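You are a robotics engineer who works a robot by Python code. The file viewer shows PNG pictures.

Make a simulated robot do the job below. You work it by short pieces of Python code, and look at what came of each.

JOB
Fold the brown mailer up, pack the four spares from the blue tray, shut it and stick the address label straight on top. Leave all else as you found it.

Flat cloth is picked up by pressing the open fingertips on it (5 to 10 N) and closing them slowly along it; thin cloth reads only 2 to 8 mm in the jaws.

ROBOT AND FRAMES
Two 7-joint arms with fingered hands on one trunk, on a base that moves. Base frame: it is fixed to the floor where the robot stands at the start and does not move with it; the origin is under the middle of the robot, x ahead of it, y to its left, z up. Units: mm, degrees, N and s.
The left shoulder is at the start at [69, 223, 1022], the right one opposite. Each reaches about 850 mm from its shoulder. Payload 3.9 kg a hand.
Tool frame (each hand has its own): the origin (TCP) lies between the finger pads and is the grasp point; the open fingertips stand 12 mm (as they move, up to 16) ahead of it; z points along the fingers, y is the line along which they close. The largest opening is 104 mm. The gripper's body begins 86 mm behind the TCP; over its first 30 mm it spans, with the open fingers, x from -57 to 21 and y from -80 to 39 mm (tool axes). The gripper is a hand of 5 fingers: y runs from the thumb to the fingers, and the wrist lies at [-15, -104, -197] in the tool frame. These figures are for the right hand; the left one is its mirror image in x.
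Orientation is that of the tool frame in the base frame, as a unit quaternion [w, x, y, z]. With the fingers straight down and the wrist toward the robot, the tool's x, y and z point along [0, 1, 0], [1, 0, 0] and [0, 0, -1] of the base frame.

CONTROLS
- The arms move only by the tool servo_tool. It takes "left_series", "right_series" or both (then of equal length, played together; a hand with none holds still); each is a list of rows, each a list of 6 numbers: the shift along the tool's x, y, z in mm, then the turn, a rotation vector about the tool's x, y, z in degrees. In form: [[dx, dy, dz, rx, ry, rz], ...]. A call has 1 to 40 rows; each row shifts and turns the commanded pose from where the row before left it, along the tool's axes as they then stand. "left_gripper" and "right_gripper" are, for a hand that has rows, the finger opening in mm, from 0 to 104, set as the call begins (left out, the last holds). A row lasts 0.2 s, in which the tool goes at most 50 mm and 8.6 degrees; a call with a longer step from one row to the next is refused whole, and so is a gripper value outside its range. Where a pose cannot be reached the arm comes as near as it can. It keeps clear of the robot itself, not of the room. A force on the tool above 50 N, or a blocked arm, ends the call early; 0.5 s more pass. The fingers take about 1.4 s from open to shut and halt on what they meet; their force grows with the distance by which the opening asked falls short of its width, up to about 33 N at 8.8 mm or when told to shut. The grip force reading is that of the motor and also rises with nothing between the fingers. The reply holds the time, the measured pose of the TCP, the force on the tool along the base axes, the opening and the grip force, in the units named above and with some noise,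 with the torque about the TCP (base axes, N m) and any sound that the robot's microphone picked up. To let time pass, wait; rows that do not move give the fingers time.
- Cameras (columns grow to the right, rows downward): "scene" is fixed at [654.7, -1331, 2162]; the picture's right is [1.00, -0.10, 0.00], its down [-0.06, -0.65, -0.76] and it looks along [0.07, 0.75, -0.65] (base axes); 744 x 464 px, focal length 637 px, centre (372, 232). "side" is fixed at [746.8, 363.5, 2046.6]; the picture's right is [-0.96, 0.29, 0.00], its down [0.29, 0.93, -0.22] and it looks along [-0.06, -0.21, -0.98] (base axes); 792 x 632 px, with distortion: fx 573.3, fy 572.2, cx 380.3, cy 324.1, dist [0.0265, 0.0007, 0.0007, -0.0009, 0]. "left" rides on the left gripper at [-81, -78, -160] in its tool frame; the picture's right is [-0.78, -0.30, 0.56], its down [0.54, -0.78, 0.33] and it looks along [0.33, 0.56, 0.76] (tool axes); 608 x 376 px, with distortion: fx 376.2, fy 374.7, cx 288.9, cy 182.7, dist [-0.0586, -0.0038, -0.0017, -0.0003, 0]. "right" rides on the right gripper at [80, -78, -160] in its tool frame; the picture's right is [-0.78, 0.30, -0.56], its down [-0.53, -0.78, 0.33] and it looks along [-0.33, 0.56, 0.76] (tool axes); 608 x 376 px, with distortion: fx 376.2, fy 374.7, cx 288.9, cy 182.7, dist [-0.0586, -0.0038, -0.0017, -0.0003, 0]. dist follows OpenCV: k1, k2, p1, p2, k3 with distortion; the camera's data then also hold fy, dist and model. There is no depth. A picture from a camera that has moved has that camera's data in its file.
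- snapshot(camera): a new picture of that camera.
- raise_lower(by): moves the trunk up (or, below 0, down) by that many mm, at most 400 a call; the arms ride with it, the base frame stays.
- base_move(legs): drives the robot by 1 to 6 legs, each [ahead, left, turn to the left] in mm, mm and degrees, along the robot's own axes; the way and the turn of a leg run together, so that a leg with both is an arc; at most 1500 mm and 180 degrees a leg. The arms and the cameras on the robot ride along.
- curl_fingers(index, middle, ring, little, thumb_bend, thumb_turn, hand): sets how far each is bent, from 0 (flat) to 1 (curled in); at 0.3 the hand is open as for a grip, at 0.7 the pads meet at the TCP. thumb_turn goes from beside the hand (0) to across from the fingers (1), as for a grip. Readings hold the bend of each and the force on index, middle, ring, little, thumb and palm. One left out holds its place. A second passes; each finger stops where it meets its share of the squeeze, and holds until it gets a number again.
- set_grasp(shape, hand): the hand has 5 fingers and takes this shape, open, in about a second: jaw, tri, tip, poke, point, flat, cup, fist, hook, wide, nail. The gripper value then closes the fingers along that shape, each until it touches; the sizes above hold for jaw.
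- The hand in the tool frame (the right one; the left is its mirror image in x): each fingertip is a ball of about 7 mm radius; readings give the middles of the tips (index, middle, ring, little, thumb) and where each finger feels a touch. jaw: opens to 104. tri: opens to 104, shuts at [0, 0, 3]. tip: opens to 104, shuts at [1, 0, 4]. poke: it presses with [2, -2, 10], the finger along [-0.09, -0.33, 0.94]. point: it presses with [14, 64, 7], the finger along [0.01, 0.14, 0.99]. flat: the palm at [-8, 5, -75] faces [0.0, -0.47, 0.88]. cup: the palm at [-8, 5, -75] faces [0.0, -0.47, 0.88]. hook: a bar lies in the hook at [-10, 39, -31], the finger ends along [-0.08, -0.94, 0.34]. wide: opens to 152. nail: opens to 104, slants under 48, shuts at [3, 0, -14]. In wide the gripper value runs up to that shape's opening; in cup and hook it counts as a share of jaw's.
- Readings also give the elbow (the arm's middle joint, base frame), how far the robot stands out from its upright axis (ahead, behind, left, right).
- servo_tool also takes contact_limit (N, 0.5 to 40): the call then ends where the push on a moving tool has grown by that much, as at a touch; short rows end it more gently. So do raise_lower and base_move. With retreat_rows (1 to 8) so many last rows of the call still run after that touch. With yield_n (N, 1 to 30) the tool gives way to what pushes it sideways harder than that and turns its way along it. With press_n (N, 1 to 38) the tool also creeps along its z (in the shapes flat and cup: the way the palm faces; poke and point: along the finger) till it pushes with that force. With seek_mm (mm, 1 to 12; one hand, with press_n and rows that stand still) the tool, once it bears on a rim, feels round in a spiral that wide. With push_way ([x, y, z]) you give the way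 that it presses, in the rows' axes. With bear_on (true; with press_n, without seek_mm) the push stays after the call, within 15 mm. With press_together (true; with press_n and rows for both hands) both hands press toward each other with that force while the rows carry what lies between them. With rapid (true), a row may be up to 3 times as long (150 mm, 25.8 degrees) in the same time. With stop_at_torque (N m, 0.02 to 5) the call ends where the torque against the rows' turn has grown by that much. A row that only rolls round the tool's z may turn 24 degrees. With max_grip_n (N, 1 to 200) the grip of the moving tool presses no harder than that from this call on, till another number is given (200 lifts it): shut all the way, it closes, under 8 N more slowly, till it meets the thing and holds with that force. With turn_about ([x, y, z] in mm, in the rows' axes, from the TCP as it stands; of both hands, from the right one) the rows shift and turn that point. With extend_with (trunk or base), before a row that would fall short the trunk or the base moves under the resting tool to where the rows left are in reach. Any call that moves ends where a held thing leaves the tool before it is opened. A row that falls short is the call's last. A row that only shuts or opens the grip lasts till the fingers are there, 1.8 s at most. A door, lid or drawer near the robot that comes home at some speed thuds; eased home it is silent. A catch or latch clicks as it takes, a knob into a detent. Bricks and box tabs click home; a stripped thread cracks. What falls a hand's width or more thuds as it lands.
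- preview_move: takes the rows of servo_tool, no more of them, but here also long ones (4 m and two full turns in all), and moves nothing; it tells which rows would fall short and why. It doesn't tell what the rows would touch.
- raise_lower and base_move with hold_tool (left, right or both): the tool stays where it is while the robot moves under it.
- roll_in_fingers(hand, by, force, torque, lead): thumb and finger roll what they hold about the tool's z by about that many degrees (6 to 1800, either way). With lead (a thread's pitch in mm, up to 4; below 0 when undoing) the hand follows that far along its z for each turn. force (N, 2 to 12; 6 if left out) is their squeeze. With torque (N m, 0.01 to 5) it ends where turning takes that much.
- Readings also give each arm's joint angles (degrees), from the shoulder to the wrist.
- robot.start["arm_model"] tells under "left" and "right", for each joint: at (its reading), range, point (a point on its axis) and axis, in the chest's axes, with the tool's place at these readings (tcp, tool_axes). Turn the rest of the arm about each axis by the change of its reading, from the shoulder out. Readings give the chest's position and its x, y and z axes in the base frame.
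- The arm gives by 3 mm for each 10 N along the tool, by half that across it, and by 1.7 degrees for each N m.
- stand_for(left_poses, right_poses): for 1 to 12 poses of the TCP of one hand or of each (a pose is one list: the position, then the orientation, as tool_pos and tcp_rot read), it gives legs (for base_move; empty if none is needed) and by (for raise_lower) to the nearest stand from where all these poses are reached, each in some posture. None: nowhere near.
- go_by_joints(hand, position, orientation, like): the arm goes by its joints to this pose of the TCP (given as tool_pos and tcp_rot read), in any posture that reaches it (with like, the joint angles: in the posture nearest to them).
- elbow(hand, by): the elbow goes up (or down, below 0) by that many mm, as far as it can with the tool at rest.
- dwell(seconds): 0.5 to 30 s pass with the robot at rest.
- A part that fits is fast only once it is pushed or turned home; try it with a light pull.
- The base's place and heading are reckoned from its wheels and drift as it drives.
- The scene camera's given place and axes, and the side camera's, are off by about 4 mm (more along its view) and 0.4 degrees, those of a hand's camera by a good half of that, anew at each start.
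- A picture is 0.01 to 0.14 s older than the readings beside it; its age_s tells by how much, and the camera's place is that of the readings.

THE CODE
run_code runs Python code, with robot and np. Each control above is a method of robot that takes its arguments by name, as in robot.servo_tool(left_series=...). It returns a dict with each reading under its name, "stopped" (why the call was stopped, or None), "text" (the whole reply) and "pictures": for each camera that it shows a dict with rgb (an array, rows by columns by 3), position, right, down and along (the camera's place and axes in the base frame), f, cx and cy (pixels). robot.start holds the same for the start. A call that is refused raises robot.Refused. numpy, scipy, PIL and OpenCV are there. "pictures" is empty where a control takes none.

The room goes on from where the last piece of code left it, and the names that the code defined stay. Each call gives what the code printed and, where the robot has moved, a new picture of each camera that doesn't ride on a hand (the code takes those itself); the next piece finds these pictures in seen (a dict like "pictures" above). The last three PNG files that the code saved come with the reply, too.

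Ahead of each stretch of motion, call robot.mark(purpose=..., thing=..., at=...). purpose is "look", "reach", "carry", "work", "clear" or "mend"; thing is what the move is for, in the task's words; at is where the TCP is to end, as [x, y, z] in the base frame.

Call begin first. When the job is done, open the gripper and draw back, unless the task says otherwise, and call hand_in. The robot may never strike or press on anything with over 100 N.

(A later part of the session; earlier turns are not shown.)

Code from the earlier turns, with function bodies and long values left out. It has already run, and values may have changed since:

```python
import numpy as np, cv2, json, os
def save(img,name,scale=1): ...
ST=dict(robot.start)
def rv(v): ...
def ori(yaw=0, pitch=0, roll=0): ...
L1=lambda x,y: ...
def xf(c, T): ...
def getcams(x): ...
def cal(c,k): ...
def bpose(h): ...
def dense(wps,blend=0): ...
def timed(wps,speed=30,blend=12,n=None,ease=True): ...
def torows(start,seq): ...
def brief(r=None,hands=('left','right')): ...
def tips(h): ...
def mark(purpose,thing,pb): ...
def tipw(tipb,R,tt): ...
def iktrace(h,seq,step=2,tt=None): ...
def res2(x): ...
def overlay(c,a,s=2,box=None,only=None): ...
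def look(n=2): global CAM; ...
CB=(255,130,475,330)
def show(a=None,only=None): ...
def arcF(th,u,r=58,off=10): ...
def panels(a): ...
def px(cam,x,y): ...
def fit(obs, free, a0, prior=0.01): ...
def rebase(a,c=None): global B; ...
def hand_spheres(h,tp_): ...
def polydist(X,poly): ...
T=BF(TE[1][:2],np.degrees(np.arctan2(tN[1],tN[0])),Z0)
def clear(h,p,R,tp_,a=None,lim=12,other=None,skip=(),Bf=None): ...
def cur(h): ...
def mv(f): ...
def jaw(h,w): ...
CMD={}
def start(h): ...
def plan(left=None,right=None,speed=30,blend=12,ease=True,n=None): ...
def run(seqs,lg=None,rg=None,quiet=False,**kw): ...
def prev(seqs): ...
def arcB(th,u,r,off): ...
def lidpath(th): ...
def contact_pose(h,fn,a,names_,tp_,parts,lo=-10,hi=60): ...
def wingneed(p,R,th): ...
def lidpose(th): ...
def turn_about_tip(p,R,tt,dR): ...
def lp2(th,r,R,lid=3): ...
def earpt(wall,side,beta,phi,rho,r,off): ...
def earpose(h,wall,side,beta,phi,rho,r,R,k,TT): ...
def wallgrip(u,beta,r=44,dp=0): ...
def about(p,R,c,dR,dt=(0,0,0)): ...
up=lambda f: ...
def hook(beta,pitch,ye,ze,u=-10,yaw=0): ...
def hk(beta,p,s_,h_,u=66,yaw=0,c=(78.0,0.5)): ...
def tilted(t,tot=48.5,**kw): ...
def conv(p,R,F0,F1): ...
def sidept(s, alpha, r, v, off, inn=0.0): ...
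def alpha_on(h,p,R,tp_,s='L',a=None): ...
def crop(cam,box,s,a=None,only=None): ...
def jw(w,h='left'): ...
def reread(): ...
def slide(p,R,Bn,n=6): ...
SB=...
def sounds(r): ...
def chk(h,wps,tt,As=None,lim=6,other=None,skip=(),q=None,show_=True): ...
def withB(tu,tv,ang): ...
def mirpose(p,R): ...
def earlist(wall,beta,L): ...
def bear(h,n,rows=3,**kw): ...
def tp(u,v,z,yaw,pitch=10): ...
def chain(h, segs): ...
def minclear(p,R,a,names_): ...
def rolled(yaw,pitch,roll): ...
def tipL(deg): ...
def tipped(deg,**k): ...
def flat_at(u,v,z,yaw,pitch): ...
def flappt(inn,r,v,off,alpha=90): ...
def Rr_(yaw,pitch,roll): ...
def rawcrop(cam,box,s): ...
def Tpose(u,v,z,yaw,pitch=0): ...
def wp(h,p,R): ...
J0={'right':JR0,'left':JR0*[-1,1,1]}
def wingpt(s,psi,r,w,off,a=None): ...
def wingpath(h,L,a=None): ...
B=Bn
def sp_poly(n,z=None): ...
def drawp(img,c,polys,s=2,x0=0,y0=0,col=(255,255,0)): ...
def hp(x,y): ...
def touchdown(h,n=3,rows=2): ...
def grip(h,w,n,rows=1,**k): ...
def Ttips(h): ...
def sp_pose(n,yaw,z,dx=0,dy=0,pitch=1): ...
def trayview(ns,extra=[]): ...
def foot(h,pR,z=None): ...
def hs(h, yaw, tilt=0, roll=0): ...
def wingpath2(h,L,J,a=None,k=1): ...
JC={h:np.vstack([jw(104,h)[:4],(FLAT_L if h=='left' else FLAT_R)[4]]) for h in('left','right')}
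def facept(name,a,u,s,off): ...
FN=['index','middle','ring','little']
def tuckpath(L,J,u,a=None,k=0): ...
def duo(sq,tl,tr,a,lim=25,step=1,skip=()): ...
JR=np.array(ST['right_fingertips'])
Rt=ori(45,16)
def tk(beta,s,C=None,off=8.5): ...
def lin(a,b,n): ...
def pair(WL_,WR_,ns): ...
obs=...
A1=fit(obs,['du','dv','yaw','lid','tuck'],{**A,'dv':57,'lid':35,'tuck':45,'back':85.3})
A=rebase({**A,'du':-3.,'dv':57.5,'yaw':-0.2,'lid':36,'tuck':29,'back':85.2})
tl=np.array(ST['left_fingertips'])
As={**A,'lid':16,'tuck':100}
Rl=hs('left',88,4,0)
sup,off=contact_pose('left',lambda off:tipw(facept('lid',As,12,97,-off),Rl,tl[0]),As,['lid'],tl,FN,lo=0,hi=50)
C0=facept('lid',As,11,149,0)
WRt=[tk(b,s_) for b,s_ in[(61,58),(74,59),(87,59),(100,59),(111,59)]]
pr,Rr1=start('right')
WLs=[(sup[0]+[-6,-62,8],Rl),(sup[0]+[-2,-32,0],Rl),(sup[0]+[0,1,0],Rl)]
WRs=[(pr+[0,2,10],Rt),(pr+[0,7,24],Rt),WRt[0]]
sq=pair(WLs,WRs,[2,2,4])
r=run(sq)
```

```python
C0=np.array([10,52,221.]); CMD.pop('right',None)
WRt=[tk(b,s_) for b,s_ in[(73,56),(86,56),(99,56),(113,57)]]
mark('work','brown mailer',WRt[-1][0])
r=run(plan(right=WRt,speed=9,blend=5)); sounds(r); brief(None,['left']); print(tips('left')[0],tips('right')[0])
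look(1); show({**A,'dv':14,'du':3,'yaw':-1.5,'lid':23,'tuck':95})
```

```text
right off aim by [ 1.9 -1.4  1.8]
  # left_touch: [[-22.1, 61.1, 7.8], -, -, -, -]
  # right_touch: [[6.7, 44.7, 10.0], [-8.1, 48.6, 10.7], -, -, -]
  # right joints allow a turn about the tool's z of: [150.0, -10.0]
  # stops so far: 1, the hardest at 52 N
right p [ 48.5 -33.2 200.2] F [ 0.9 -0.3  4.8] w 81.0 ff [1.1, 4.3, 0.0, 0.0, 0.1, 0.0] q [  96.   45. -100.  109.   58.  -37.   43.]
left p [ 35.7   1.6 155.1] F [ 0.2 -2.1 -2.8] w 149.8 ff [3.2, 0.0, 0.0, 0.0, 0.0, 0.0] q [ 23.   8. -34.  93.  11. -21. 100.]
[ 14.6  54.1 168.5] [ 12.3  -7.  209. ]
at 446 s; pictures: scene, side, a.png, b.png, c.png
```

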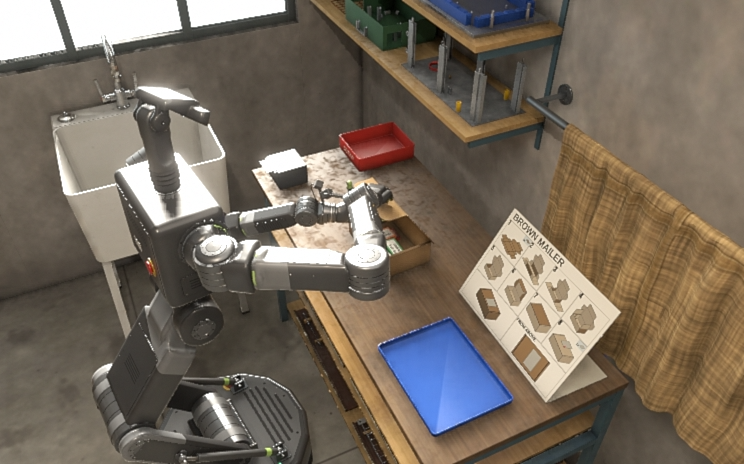

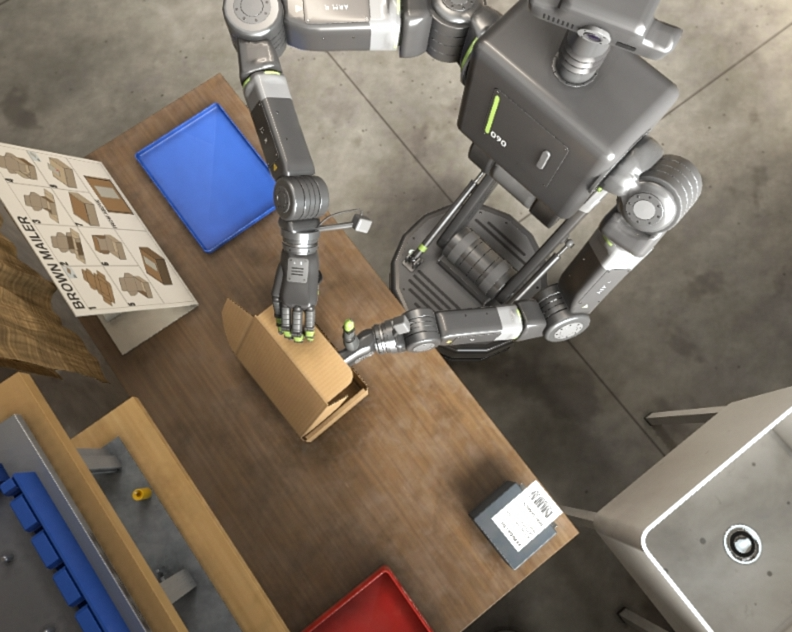

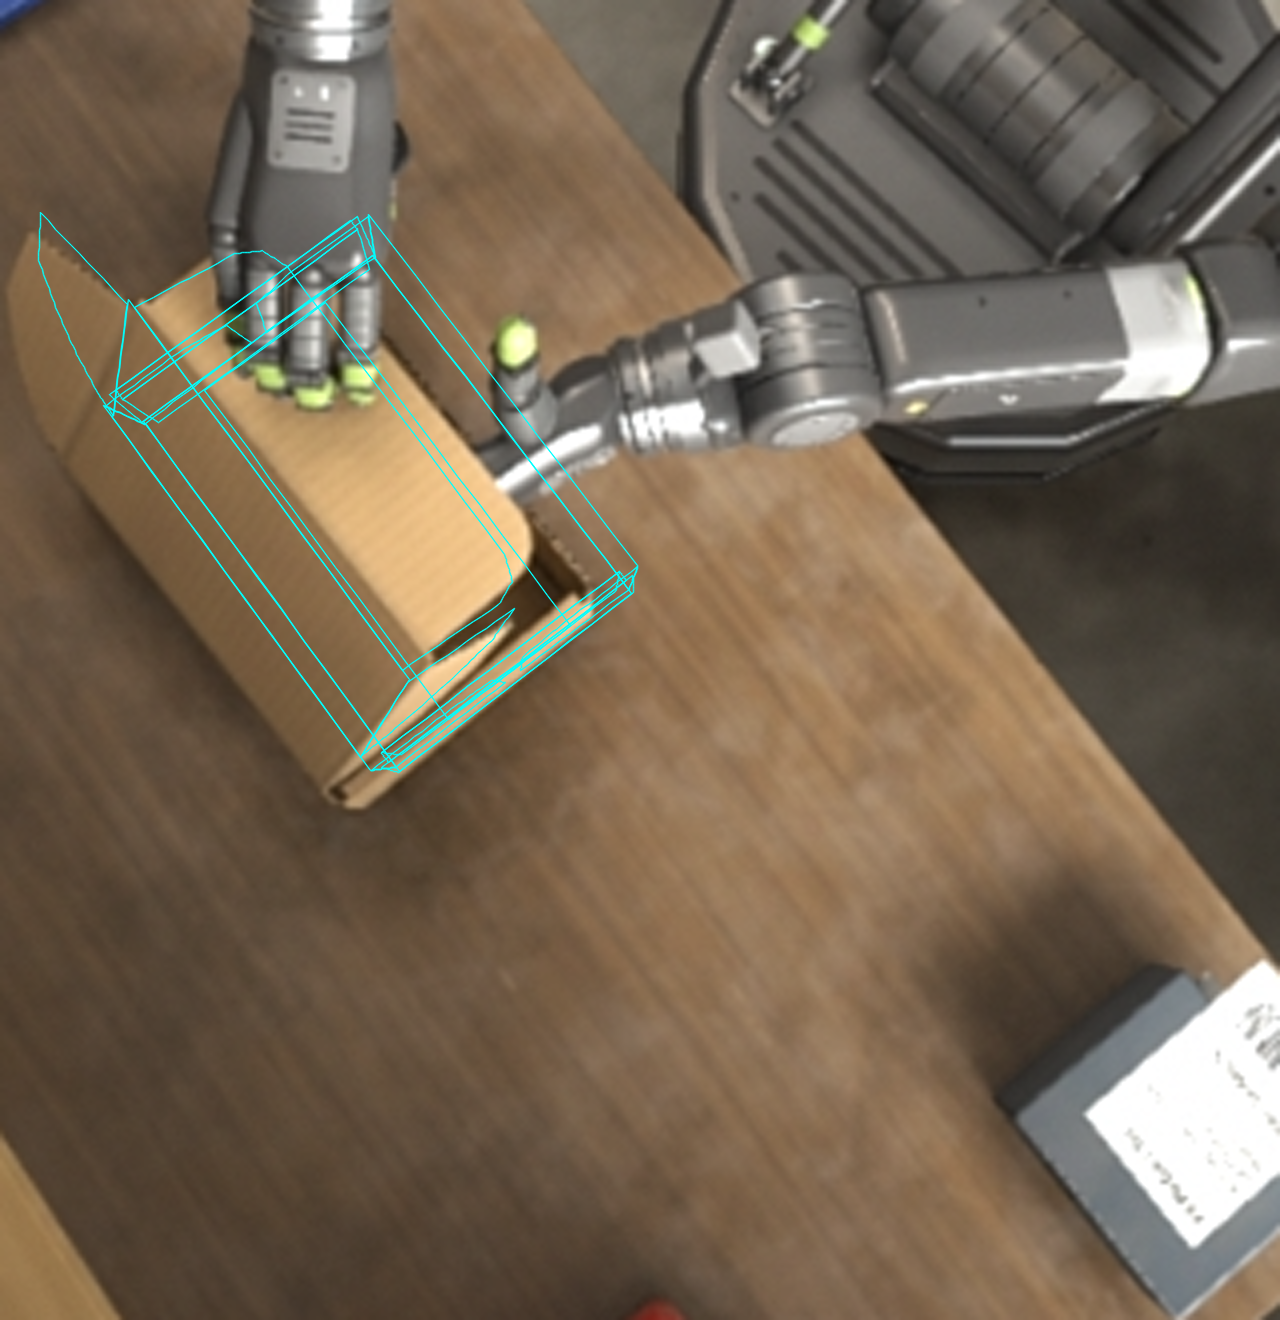

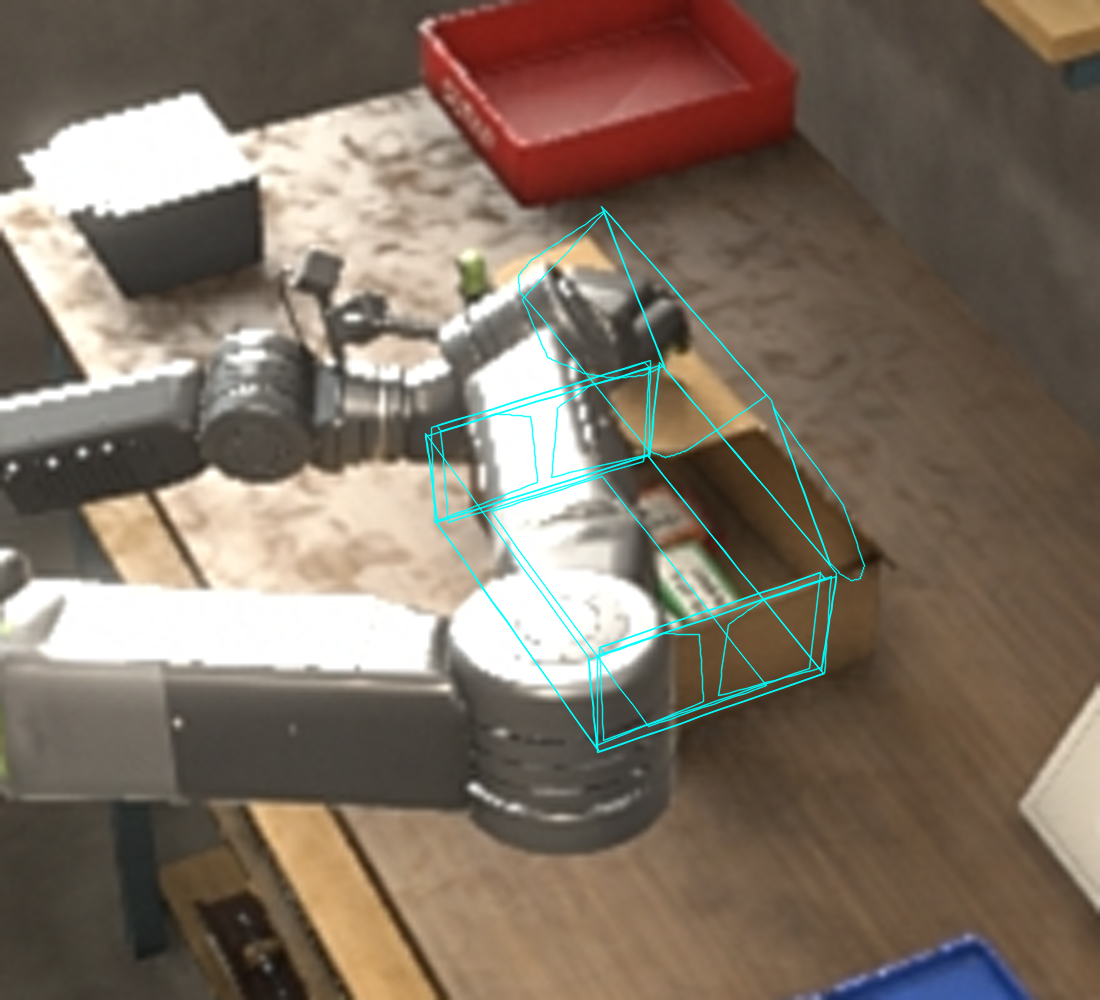

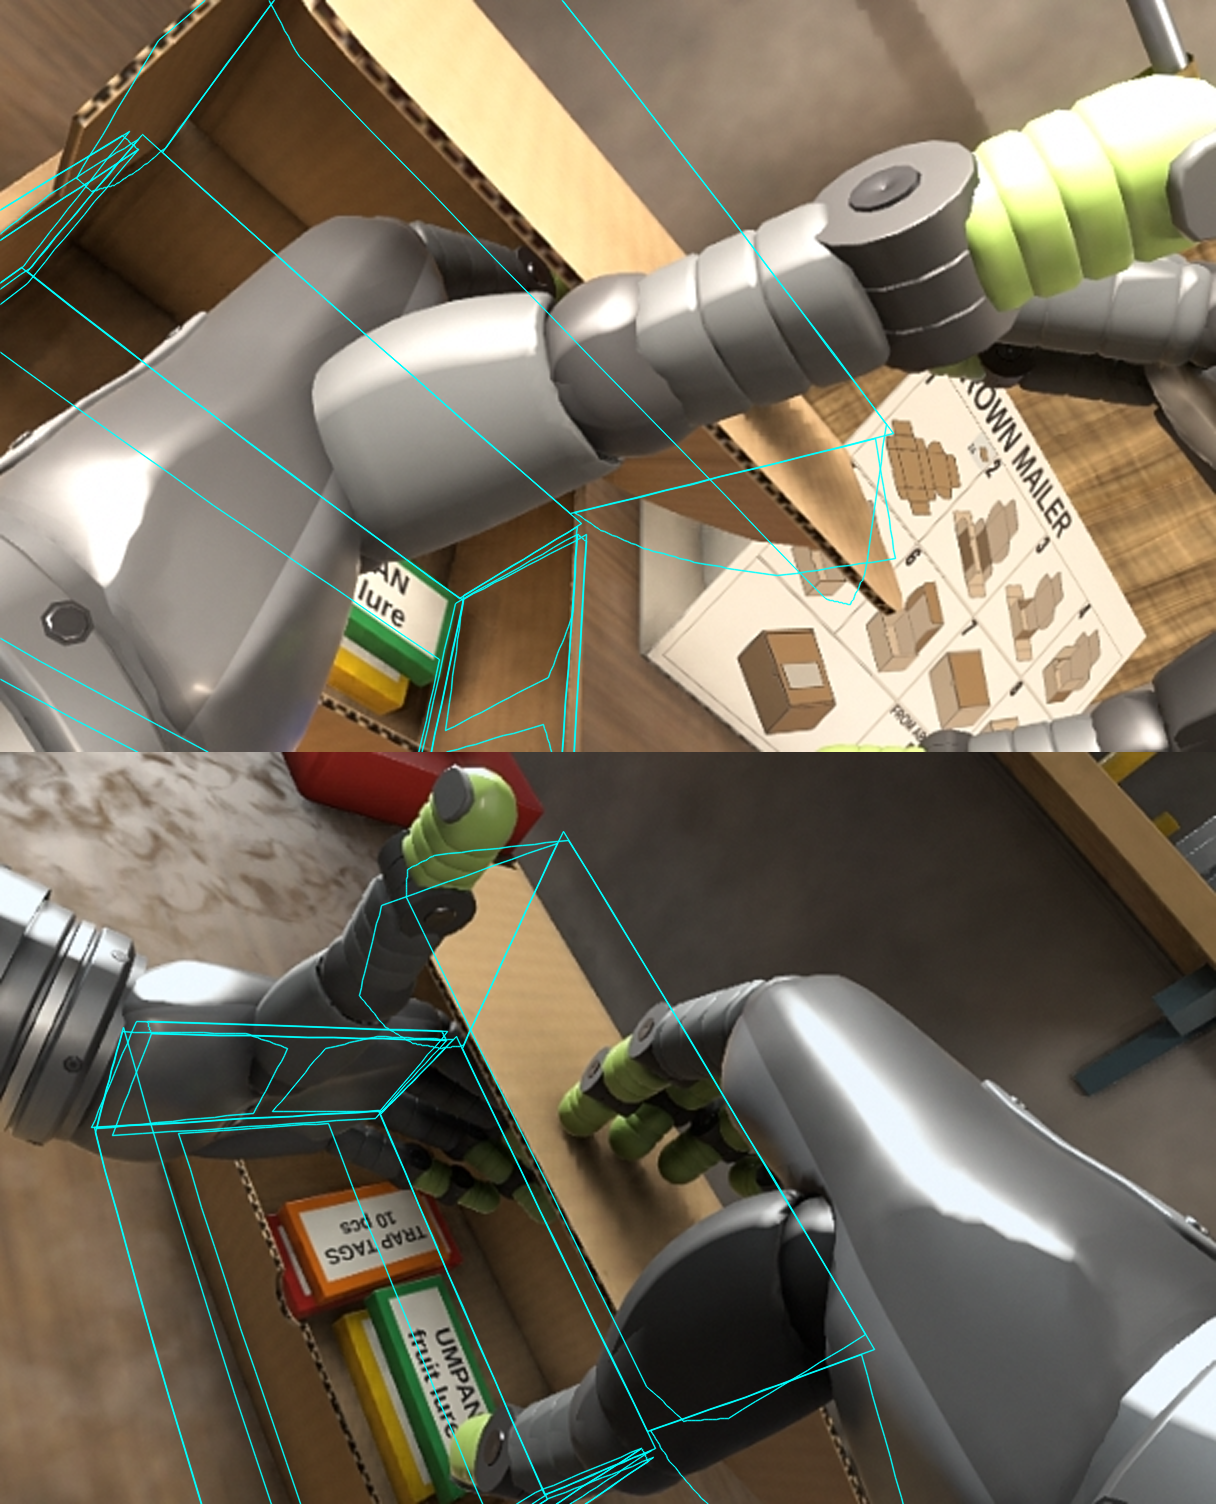

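```python
obs=[('side','sideL',1,590,612),('side','sideL',2,347,807),('side','lid',3,432,657),('side','lid',2,140,302),('side','wingR',5,33,238),('side','tuck',(4,5),490,472),('side','tuck',(4,5),420,388),('scene','back',1,868,658),('scene','back',2,878,560),('scene','lid',2,757,424),('scene','lid',3,588,235),('side','lid',1,62,462),('side','lid',0,325,790),('right','tuck',(4,5),530,1160),('left','tuck',(4,5),450,150)]
A1=fit(obs,['du','dv','yaw','lid','tuck'],{**A,'dv':50,'lid':42,'tuck':55})
show(A1); print(facept('lid',A1,10,149,0),facept('lid',A1,10,0,0))
print(T.l(B.w([A1['du'],A1['dv'],0])))
```

```text
{'front': 85.5, 'du': 4.1, 'dv': 42.4, 'yaw': 0.8, 'back': 85.2, 'lid': 38.7, 'frontL': 90, 'frontR': 90, 'rx': 0, 'dz': 0, 'wingL': 92, 'backL': 90, 'ry': -0.2, 'sideL': 90, 'sideR': 90, 'inL': 180, 'spL': 0, 'wingR': 0, 'backR': 90, 'inR': 180, 'spR': 0, 'tuck': 52.8}
res [3.3 1.4 1.8 0.7 2.4 0.3 0.2 1.4 1.4 1.5 1.  0.3 0.6 5.8 0.6]
[ 13.4  42.4 200.9] [ 12.7 125.5  77.3]
[592.  258.4   0. ]
at 446 s; pictures: a.png, b.png, c.png
```

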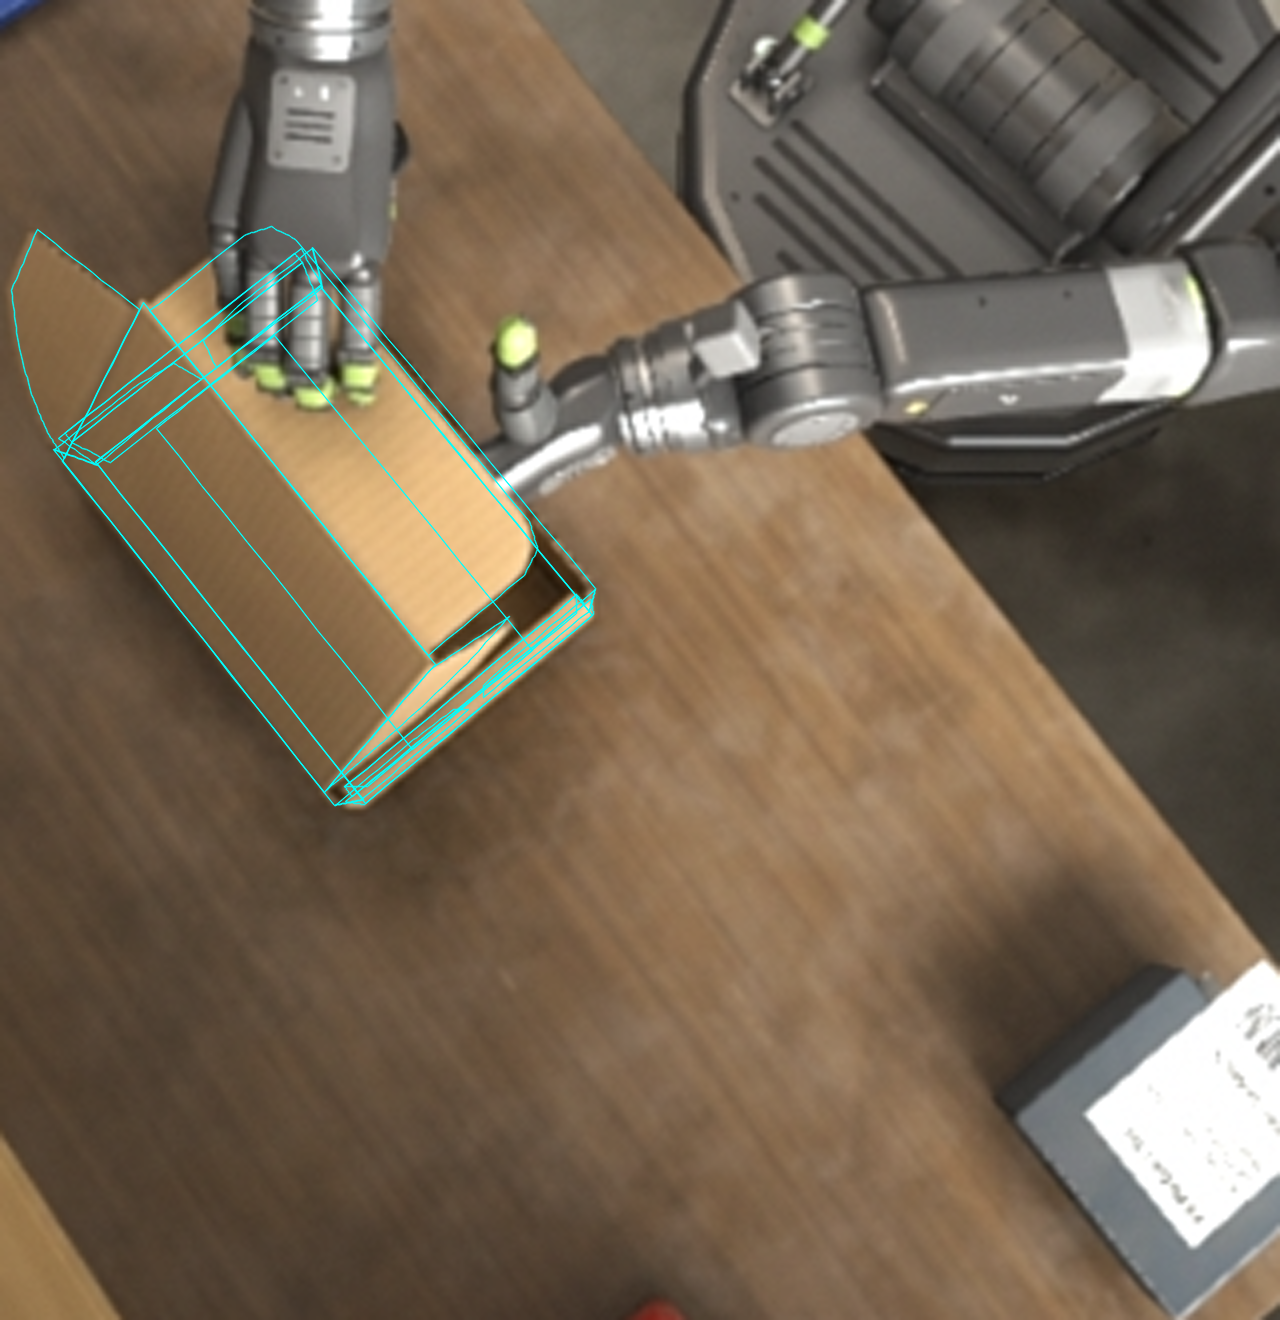

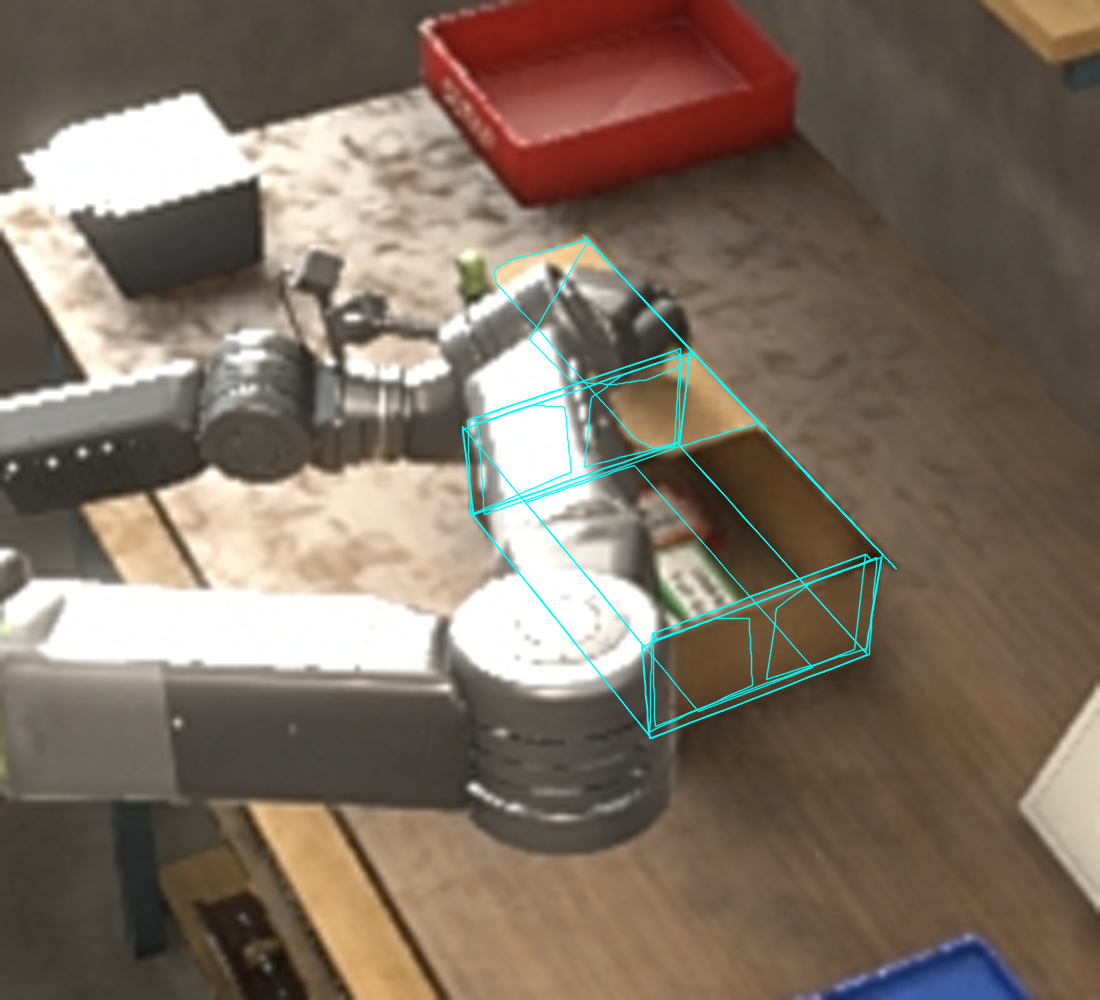

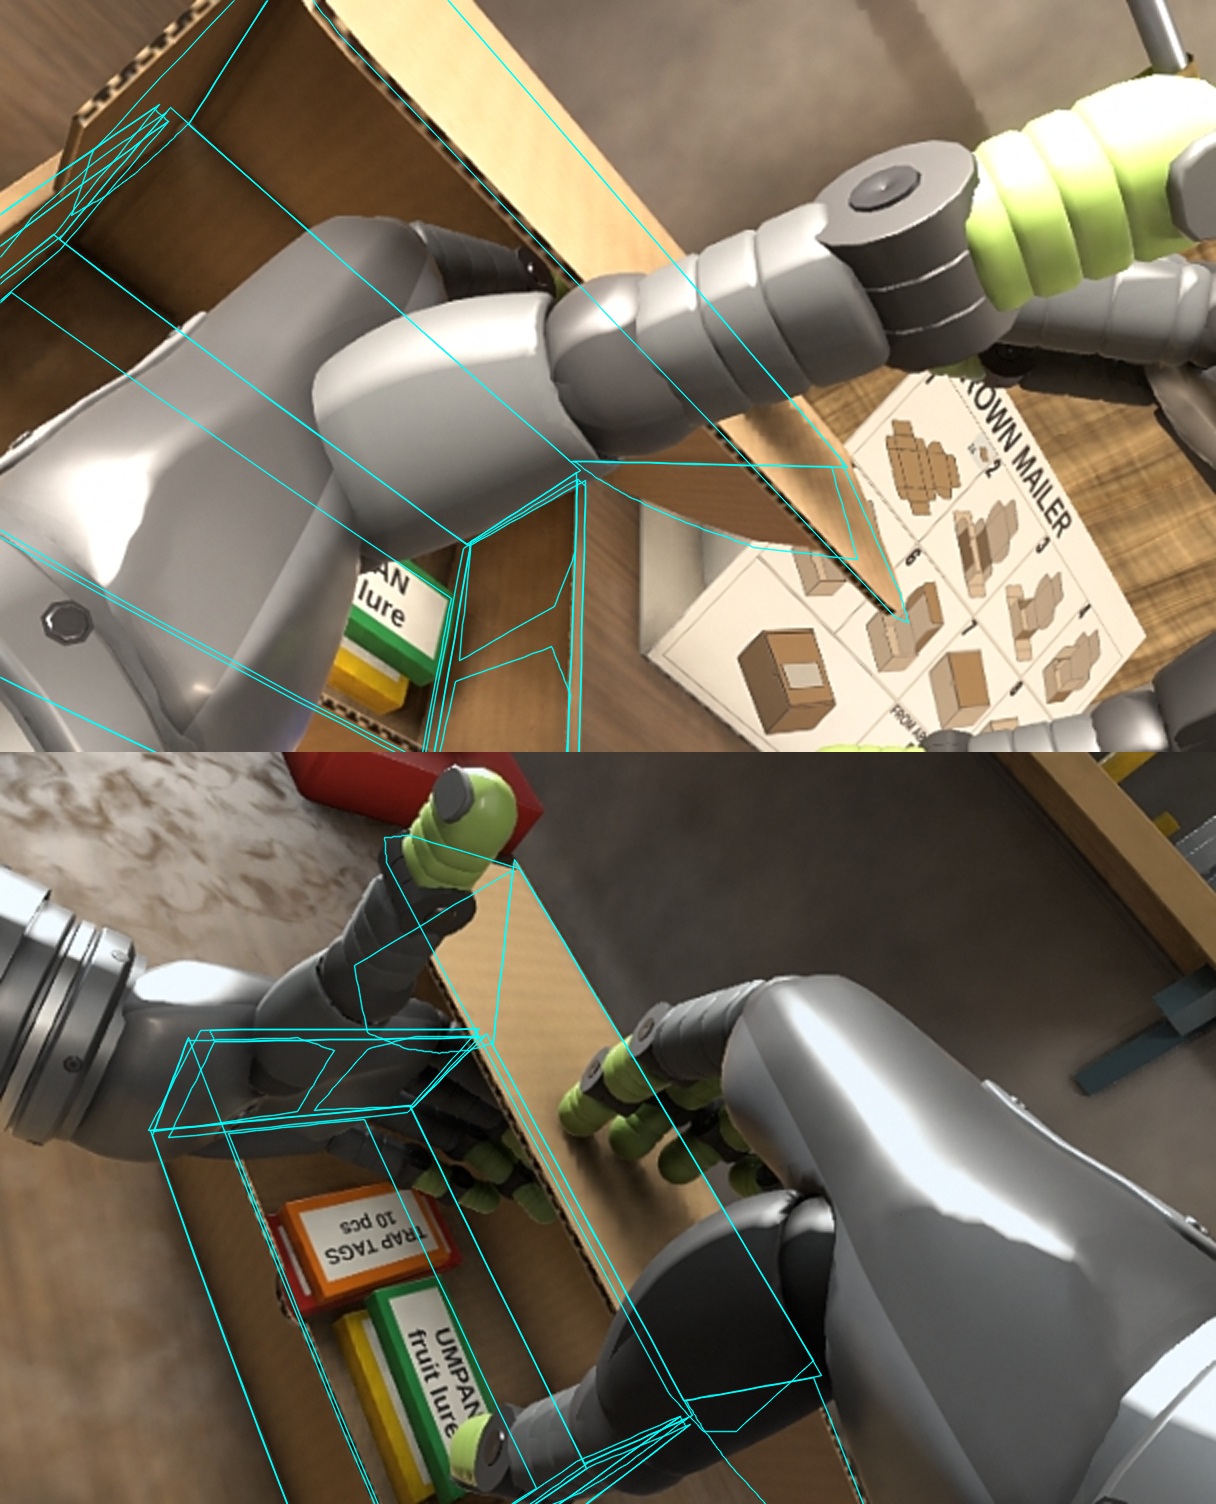

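```python
A=rebase({**A1,'du':3.,'yaw':0.6}); CMD.clear(); SB=(SB[0]-20,SB[1]+10,SB[2]-20,SB[3]+10); print(SB,CB,T.l(B.w([0,0,0])),B.ang-T.ang)
JL=jw(14,'left'); print(JL)
A0={**A,'lid':14,'tuck':26}
for yaw,pit in[(-90,45),(-82,45),(-90,38)]:
    hold=tipw([-115.5,3,85],ori(yaw,pit),JL[1])
    print((JL@hold[1].T+hold[0]).round(1).tolist())
    chk('left',[hold],JL,{**A,'lid':90,'tuck':90},lim=12)
hold=tipw([-115.5,3,85],ori(-90,45),JL[1])
def pinchpose(a,u,s,yaw=0,dp=0):
    c=facept('tuck',a,u,s,0); b=a['back']-90+a['lid']+a['tuck']
    R=rv([b+dp,0,0])@ori(yaw,0); return (c-R@np.array([0,0,3.5]),R)
L=[(14,26),(12,45),(8,65),(3,85),(-3,102)]
Wk=[pinchpose({**A,'lid':l,'tuck':t},20,54) for l,t in L]
chk('right',Wk,J0['right'],[{**A,'lid':l,'tuck':t} for l,t in L],lim=30,other=('left',*hold,JL),skip=('tuck',))
JC['right']=np.vstack([JC['left'][:4],[-107,-46,-90]])*[-1,1,1]
WR2=[(0,42,10,0,88,50),(25,52,10,0,88,51),(80,68,10,0,88,53),(170,84,10,0,88,53)]
Wq,ab=wingpath2('right',WR2,JC['right'],a={**A,'lid':5,'tuck':50})
q=chk('right',Wq,JC['right'],ab,lim=30,q=np.array([40,30,-30,80,100,-70,10.]),skip=('wingR',))
```

```text
frame [848.3 168.1 823.7] 23.0
(200, 250, 520, 580) (255, 130, 475, 330) [590.9 258.3   0. ] 2.900000000000002
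[[ -5.9  13.9   3.9]
 [ 11.1  15.2   4.2]
 [ 27.   14.1   0.3]
 [ 42.3  15.6 -11.9]
 [ -0.1 -13.8   2.7]]
[[-116.6, -14.1, 84.3], [-115.5, 3.0, 85.0], [-119.0, 18.9, 87.0], [-126.5, 34.2, 96.6], [-137.0, -8.2, 65.6]]
0 [-129   -8   77] q [ 69  11 -74   7 -25  88  68] err 18 8 elb [-269 -313  268] {'index_tip/sideL': -3, 'index_tip/spineL': -3, 'middle_tip/sideL': -2, 'middle_tip/spineL': -2, 'middle_tip/lid': -1, 'middle_tip/wingL': -1}
[[-114.2, -14.1, 84.3], [-115.5, 3.0, 85.0], [-121.1, 18.2, 87.0], [-130.8, 32.3, 96.6], [-135.2, -11.1, 65.6]]
0 [-127  -10   77] q [ 68  11 -69   8 -28  86  69] err 7 3 elb [-271 -316  262] {'index_tip/spineL': -3, 'index_tip/lid': -2, 'index_tip/wingL': -2, 'index_tip/sideL': -2, 'middle_tip/sideL': -2, 'middle_tip/spineL': -2}
[[-116.7, -14.1, 84.5], [-115.5, 3.0, 85.0], [-118.7, 18.9, 87.4], [-125.0, 34.2, 97.9], [-139.2, -8.2, 68.4]]
0 [-130   -8   79] q [ 71  10 -74   7 -32  87  70] err 14 6 elb [-265 -308  279] {'index_tip/sideL': -3, 'index_tip/spineL': -3, 'middle_tip/sideL': -2, 'middle_tip/spineL': -2, 'middle_tip/lid': -1, 'middle_tip/wingL': -1}
0 [ 19  26 271] q [ 87  23 -86  97  15 -80  84] err 0 0 elb [ 327 -250  360] {}
1 [ 19  19 260] q [ 67  23 -75 101 -19 -80  81] err 0 0 elb [ 326 -274  260] {}
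2 [ 19  21 247] q [ 52  20 -68  96 -49 -70  86] err 0 0 elb [ 314 -312  188] {}
3 [ 19  31 233] q [ 46  16 -66  83 -77 -66 104] err 0 0 elb [ 296 -330  162] {}
4 [ 19  46 221] q [ 47  12 -69  66 -92 -71 121] err 0 0 elb [ 269 -325  163] {'wrist/front': 9, 'flange/front': 23}
0 off 9.5
25 off 9.0
80 off 9.5
170 off 10.0
0 [178  40 186] q [ 60  23 -13  26 105 -82   1] err 0 0 elb [ 343 -286  244] {}
1 [168  14 186] q [ 40  26  -7  62 100 -67  20] err 0 0 elb [ 367 -355  164] {}
2 [121 -24 186] q [ 22  24  -6  94  77 -45  47] err 0 0 elb [ 365 -431  109] {}
3 [ 37  11 185] q [ 23   9 -13  96  31 -36  79] err 0 0 elb [ 277 -424   89] {'index_tip/lid': 9, 'middle_tip/lid': 10, 'middle/lid': 12, 'ring_tip/lid': 14, 'index/lid': 17, 'ring/lid': 19}
at 446 s; pictures: none, as the robot has not moved
```

```python
pr,Rr1=bpose('right'); pl,Rl1=bpose('left'); ti=tips('right')[0]; print(pr,ti,pl)
JL40=jw(40,'left')
hook=tipw([-5,-63,58],ori(0,12),JL40[1])
A0={**A,'lid':14,'tuck':26}
pk=pinchpose(A0,20,54); wait=(pk[0]+[0,-85,0]-pk[1]@np.array([0,0,75.]),pk[1]); print(wait[0])
WRs=[(pr+[0,14,28],Rr1),(pr+[0,48,62],Rr1),(pr+[0,66,100],Rr1),(pr+[-8,30,140],ori(30,22)),wait]
WLs=[(pl+[0,-8,-3],Rl1),(pl+[-4,-35,-3],Rl1),(pl+[-14,-62,-6],hs('left',90,15,25)),(hook[0]+[0,0,62],ori(-4,20)),(hook[0]+[0,2,25],hook[1]),hook]
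sR=timed([start('right')]+WRs,24,20); sL=timed([start('left')]+WLs,30,15); print(len(sR),len(sL))
n=max(len(sR),len(sL)); sR=timed([start('right')]+WRs,24,20,n=n)
tl=np.array(ST['left_fingertips'])
duo({'left':sL,'right':sR},tl,JR,A0,lim=25)
print(); duo({'left':sL,'right':sR},JL40,JR,A0,lim=25,step=2)
chk('left',[hook,(hook[0]+[0,-95,0],hook[1])],JL40,None)
print(prev({'left':sL,'right':sR}))
```

```text
[ 44.7 -76.1 200.2] [  8.7 -49.5 209. ] [ 32.3 -41.1 155.1]
[  19.1 -102.2  332.7]
18 22
0 [ 31 -50 154] {'little/front': 21, 'palm/front': 25} | [ 45 -73 206] {}
1 [ 29 -68 152] {'little/front': 20} | [ 45 -66 217] {}
2 [ 27 -81 152] {'little/front': 23} | [ 45 -56 232] {'little_tip/tuck': 12, 'little/tuck': 12, 'ring/tuck': 14}
3 [ 24 -87 151] {} | [ 45 -45 246] {'little_tip/tuck': -2, 'ring/tuck': -1, 'ring_tip/tuck': 0, 'little/tuck': 1, 'middle/tuck': 8, 'middle_tip/tuck': 9}
4 [ 22 -92 150] {} | [ 45 -33 259] {'ring_tip/tuck': -8, 'little_tip/tuck': -2, 'middle_tip/tuck': -1, 'ring/tuck': 2, 'middle/tuck': 2, 'little/tuck': 8}
5 [ 20 -98 150] {} | [ 45 -24 274] {'middle_tip/tuck': -8, 'ring_tip/tuck': 1, 'index_tip/tuck': 5, 'middle/tuck': 14}
6 [  18 -102  149] {} | [ 44 -18 289] {'index_tip/tuck': 7, 'middle_tip/tuck': 7}
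7 [  17 -102  146] {} | [ 44 -18 302] {}
8 [  16 -101  144] {} | [ 42 -22 312] {}
9 [  15 -101  141] {} | [ 40 -30 322] {}
10 [  14 -100  138] {} | [ 39 -37 330] {}
11 [ 13 -99 136] {} | [ 37 -45 336] {}
12 [ 12 -98 133] {} | [ 35 -52 338] {}
13 [ 11 -97 130] {} | [ 33 -58 338] {}
14 [ 10 -97 128] {} | [ 31 -64 338] {}
15 [  9 -96 125] {} | [ 29 -71 337] {}
16 [  8 -95 122] {} | [ 27 -77 336] {}
17 [  7 -94 119] {} | [ 25 -83 335] {}
18 [  6 -93 108] {} | [ 23 -89 334] {}
19 [  6 -92  85] {} | [ 21 -95 334] {}
20 [  6 -93  66] {} | [  20 -100  333] {}
21 [  6 -94  56] {'index/front': 24} | [  19 -102  333] {}

0 [ 31 -50 154] {'little/front': 21, 'palm/front': 25} | [ 45 -73 206] {}
2 [ 27 -81 152] {'little/front': 23, 'little_tip/front': 25} | [ 45 -56 232] {'little_tip/tuck': 12, 'little/tuck': 12, 'ring/tuck': 14}
4 [ 22 -92 150] {} | [ 45 -33 259] {'ring_tip/tuck': -8, 'little_tip/tuck': -2, 'middle_tip/tuck': -1, 'ring/tuck': 2, 'middle/tuck': 2, 'little/tuck': 8}
6 [  18 -102  149] {} | [ 44 -18 289] {'index_tip/tuck': 7, 'middle_tip/tuck': 7}
8 [  16 -101  144] {} | [ 42 -22 312] {}
10 [  14 -100  138] {} | [ 39 -37 330] {}
12 [ 12 -98 133] {} | [ 35 -52 338] {}
14 [ 10 -97 128] {} | [ 31 -64 338] {}
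16 [  8 -95 122] {} | [ 27 -77 336] {}
18 [  6 -93 108] {} | [ 23 -89 334] {}
20 [  6 -93  66] {'little_tip/front': 5, 'ring_tip/front': 5, 'index_tip/front': 7, 'middle_tip/front': 10, 'index/front': 14, 'ring/front': 18} | [  20 -100  333] {}
0 [  6 -94  56] q [ 49  12 -68  97   5 -81  64] err 0 0 elb [-273 -373  172] {}
1 [   6 -189   56] q [ 39  15 -69 115  -4 -93  65] err 0 0 elb [-284 -417  134] {}
every row is in reach
True
at 446 s; pictures: scene, side
```

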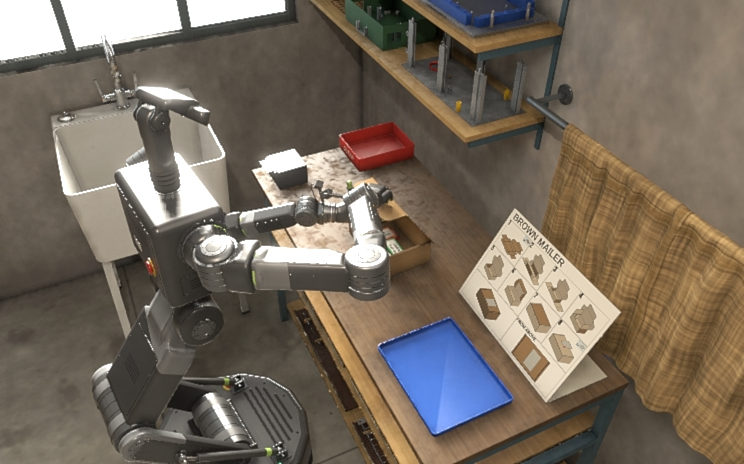

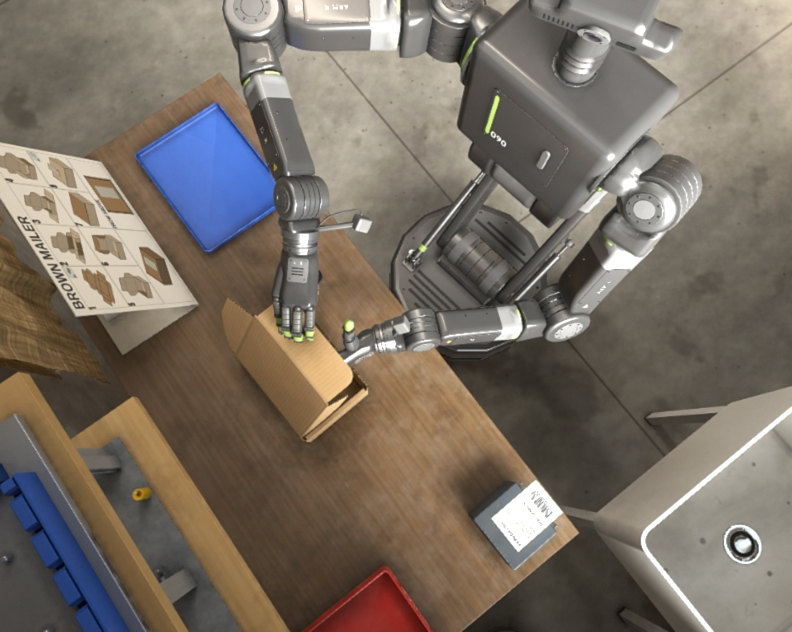

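```python
mark('mend','brown mailer',hook[0])
sR1=timed([start('right')]+WRs[:3],16,15); sL1=timed([start('left')]+WLs[:3],20,15,n=len(sR1))
r=run({'left':sL1,'right':sR1}); sounds(r)
look(2); show(A0)
```

```text
right off aim by [-0.4  2.  -4.5]
  # left joints allow a turn about the tool's z of: [340.0, -110.0]
  # right joints allow a turn about the tool's z of: [160.0, -90.0]
  # stops so far: 1, the hardest at 52 N
left p [  17.3 -104.1  150. ] F [0.5 0.2 0.1] w 149.3 ff [0.1, 0.0, 0.0, 0.0, 0.1, 0.0] q [ 26.  15. -40. 113.   9. -57.  95.]
right p [ 44.3  -8.1 295.7] F [ 0.4 -0.7 -0.2] w 81.0 ff [0.0, 0.0, 0.0, 0.1, 0.0, 0.0] q [105.  39. -97.  91.  86. -41.  19.]
at 449 s; pictures: scene, side, a.png, b.png, c.png
```

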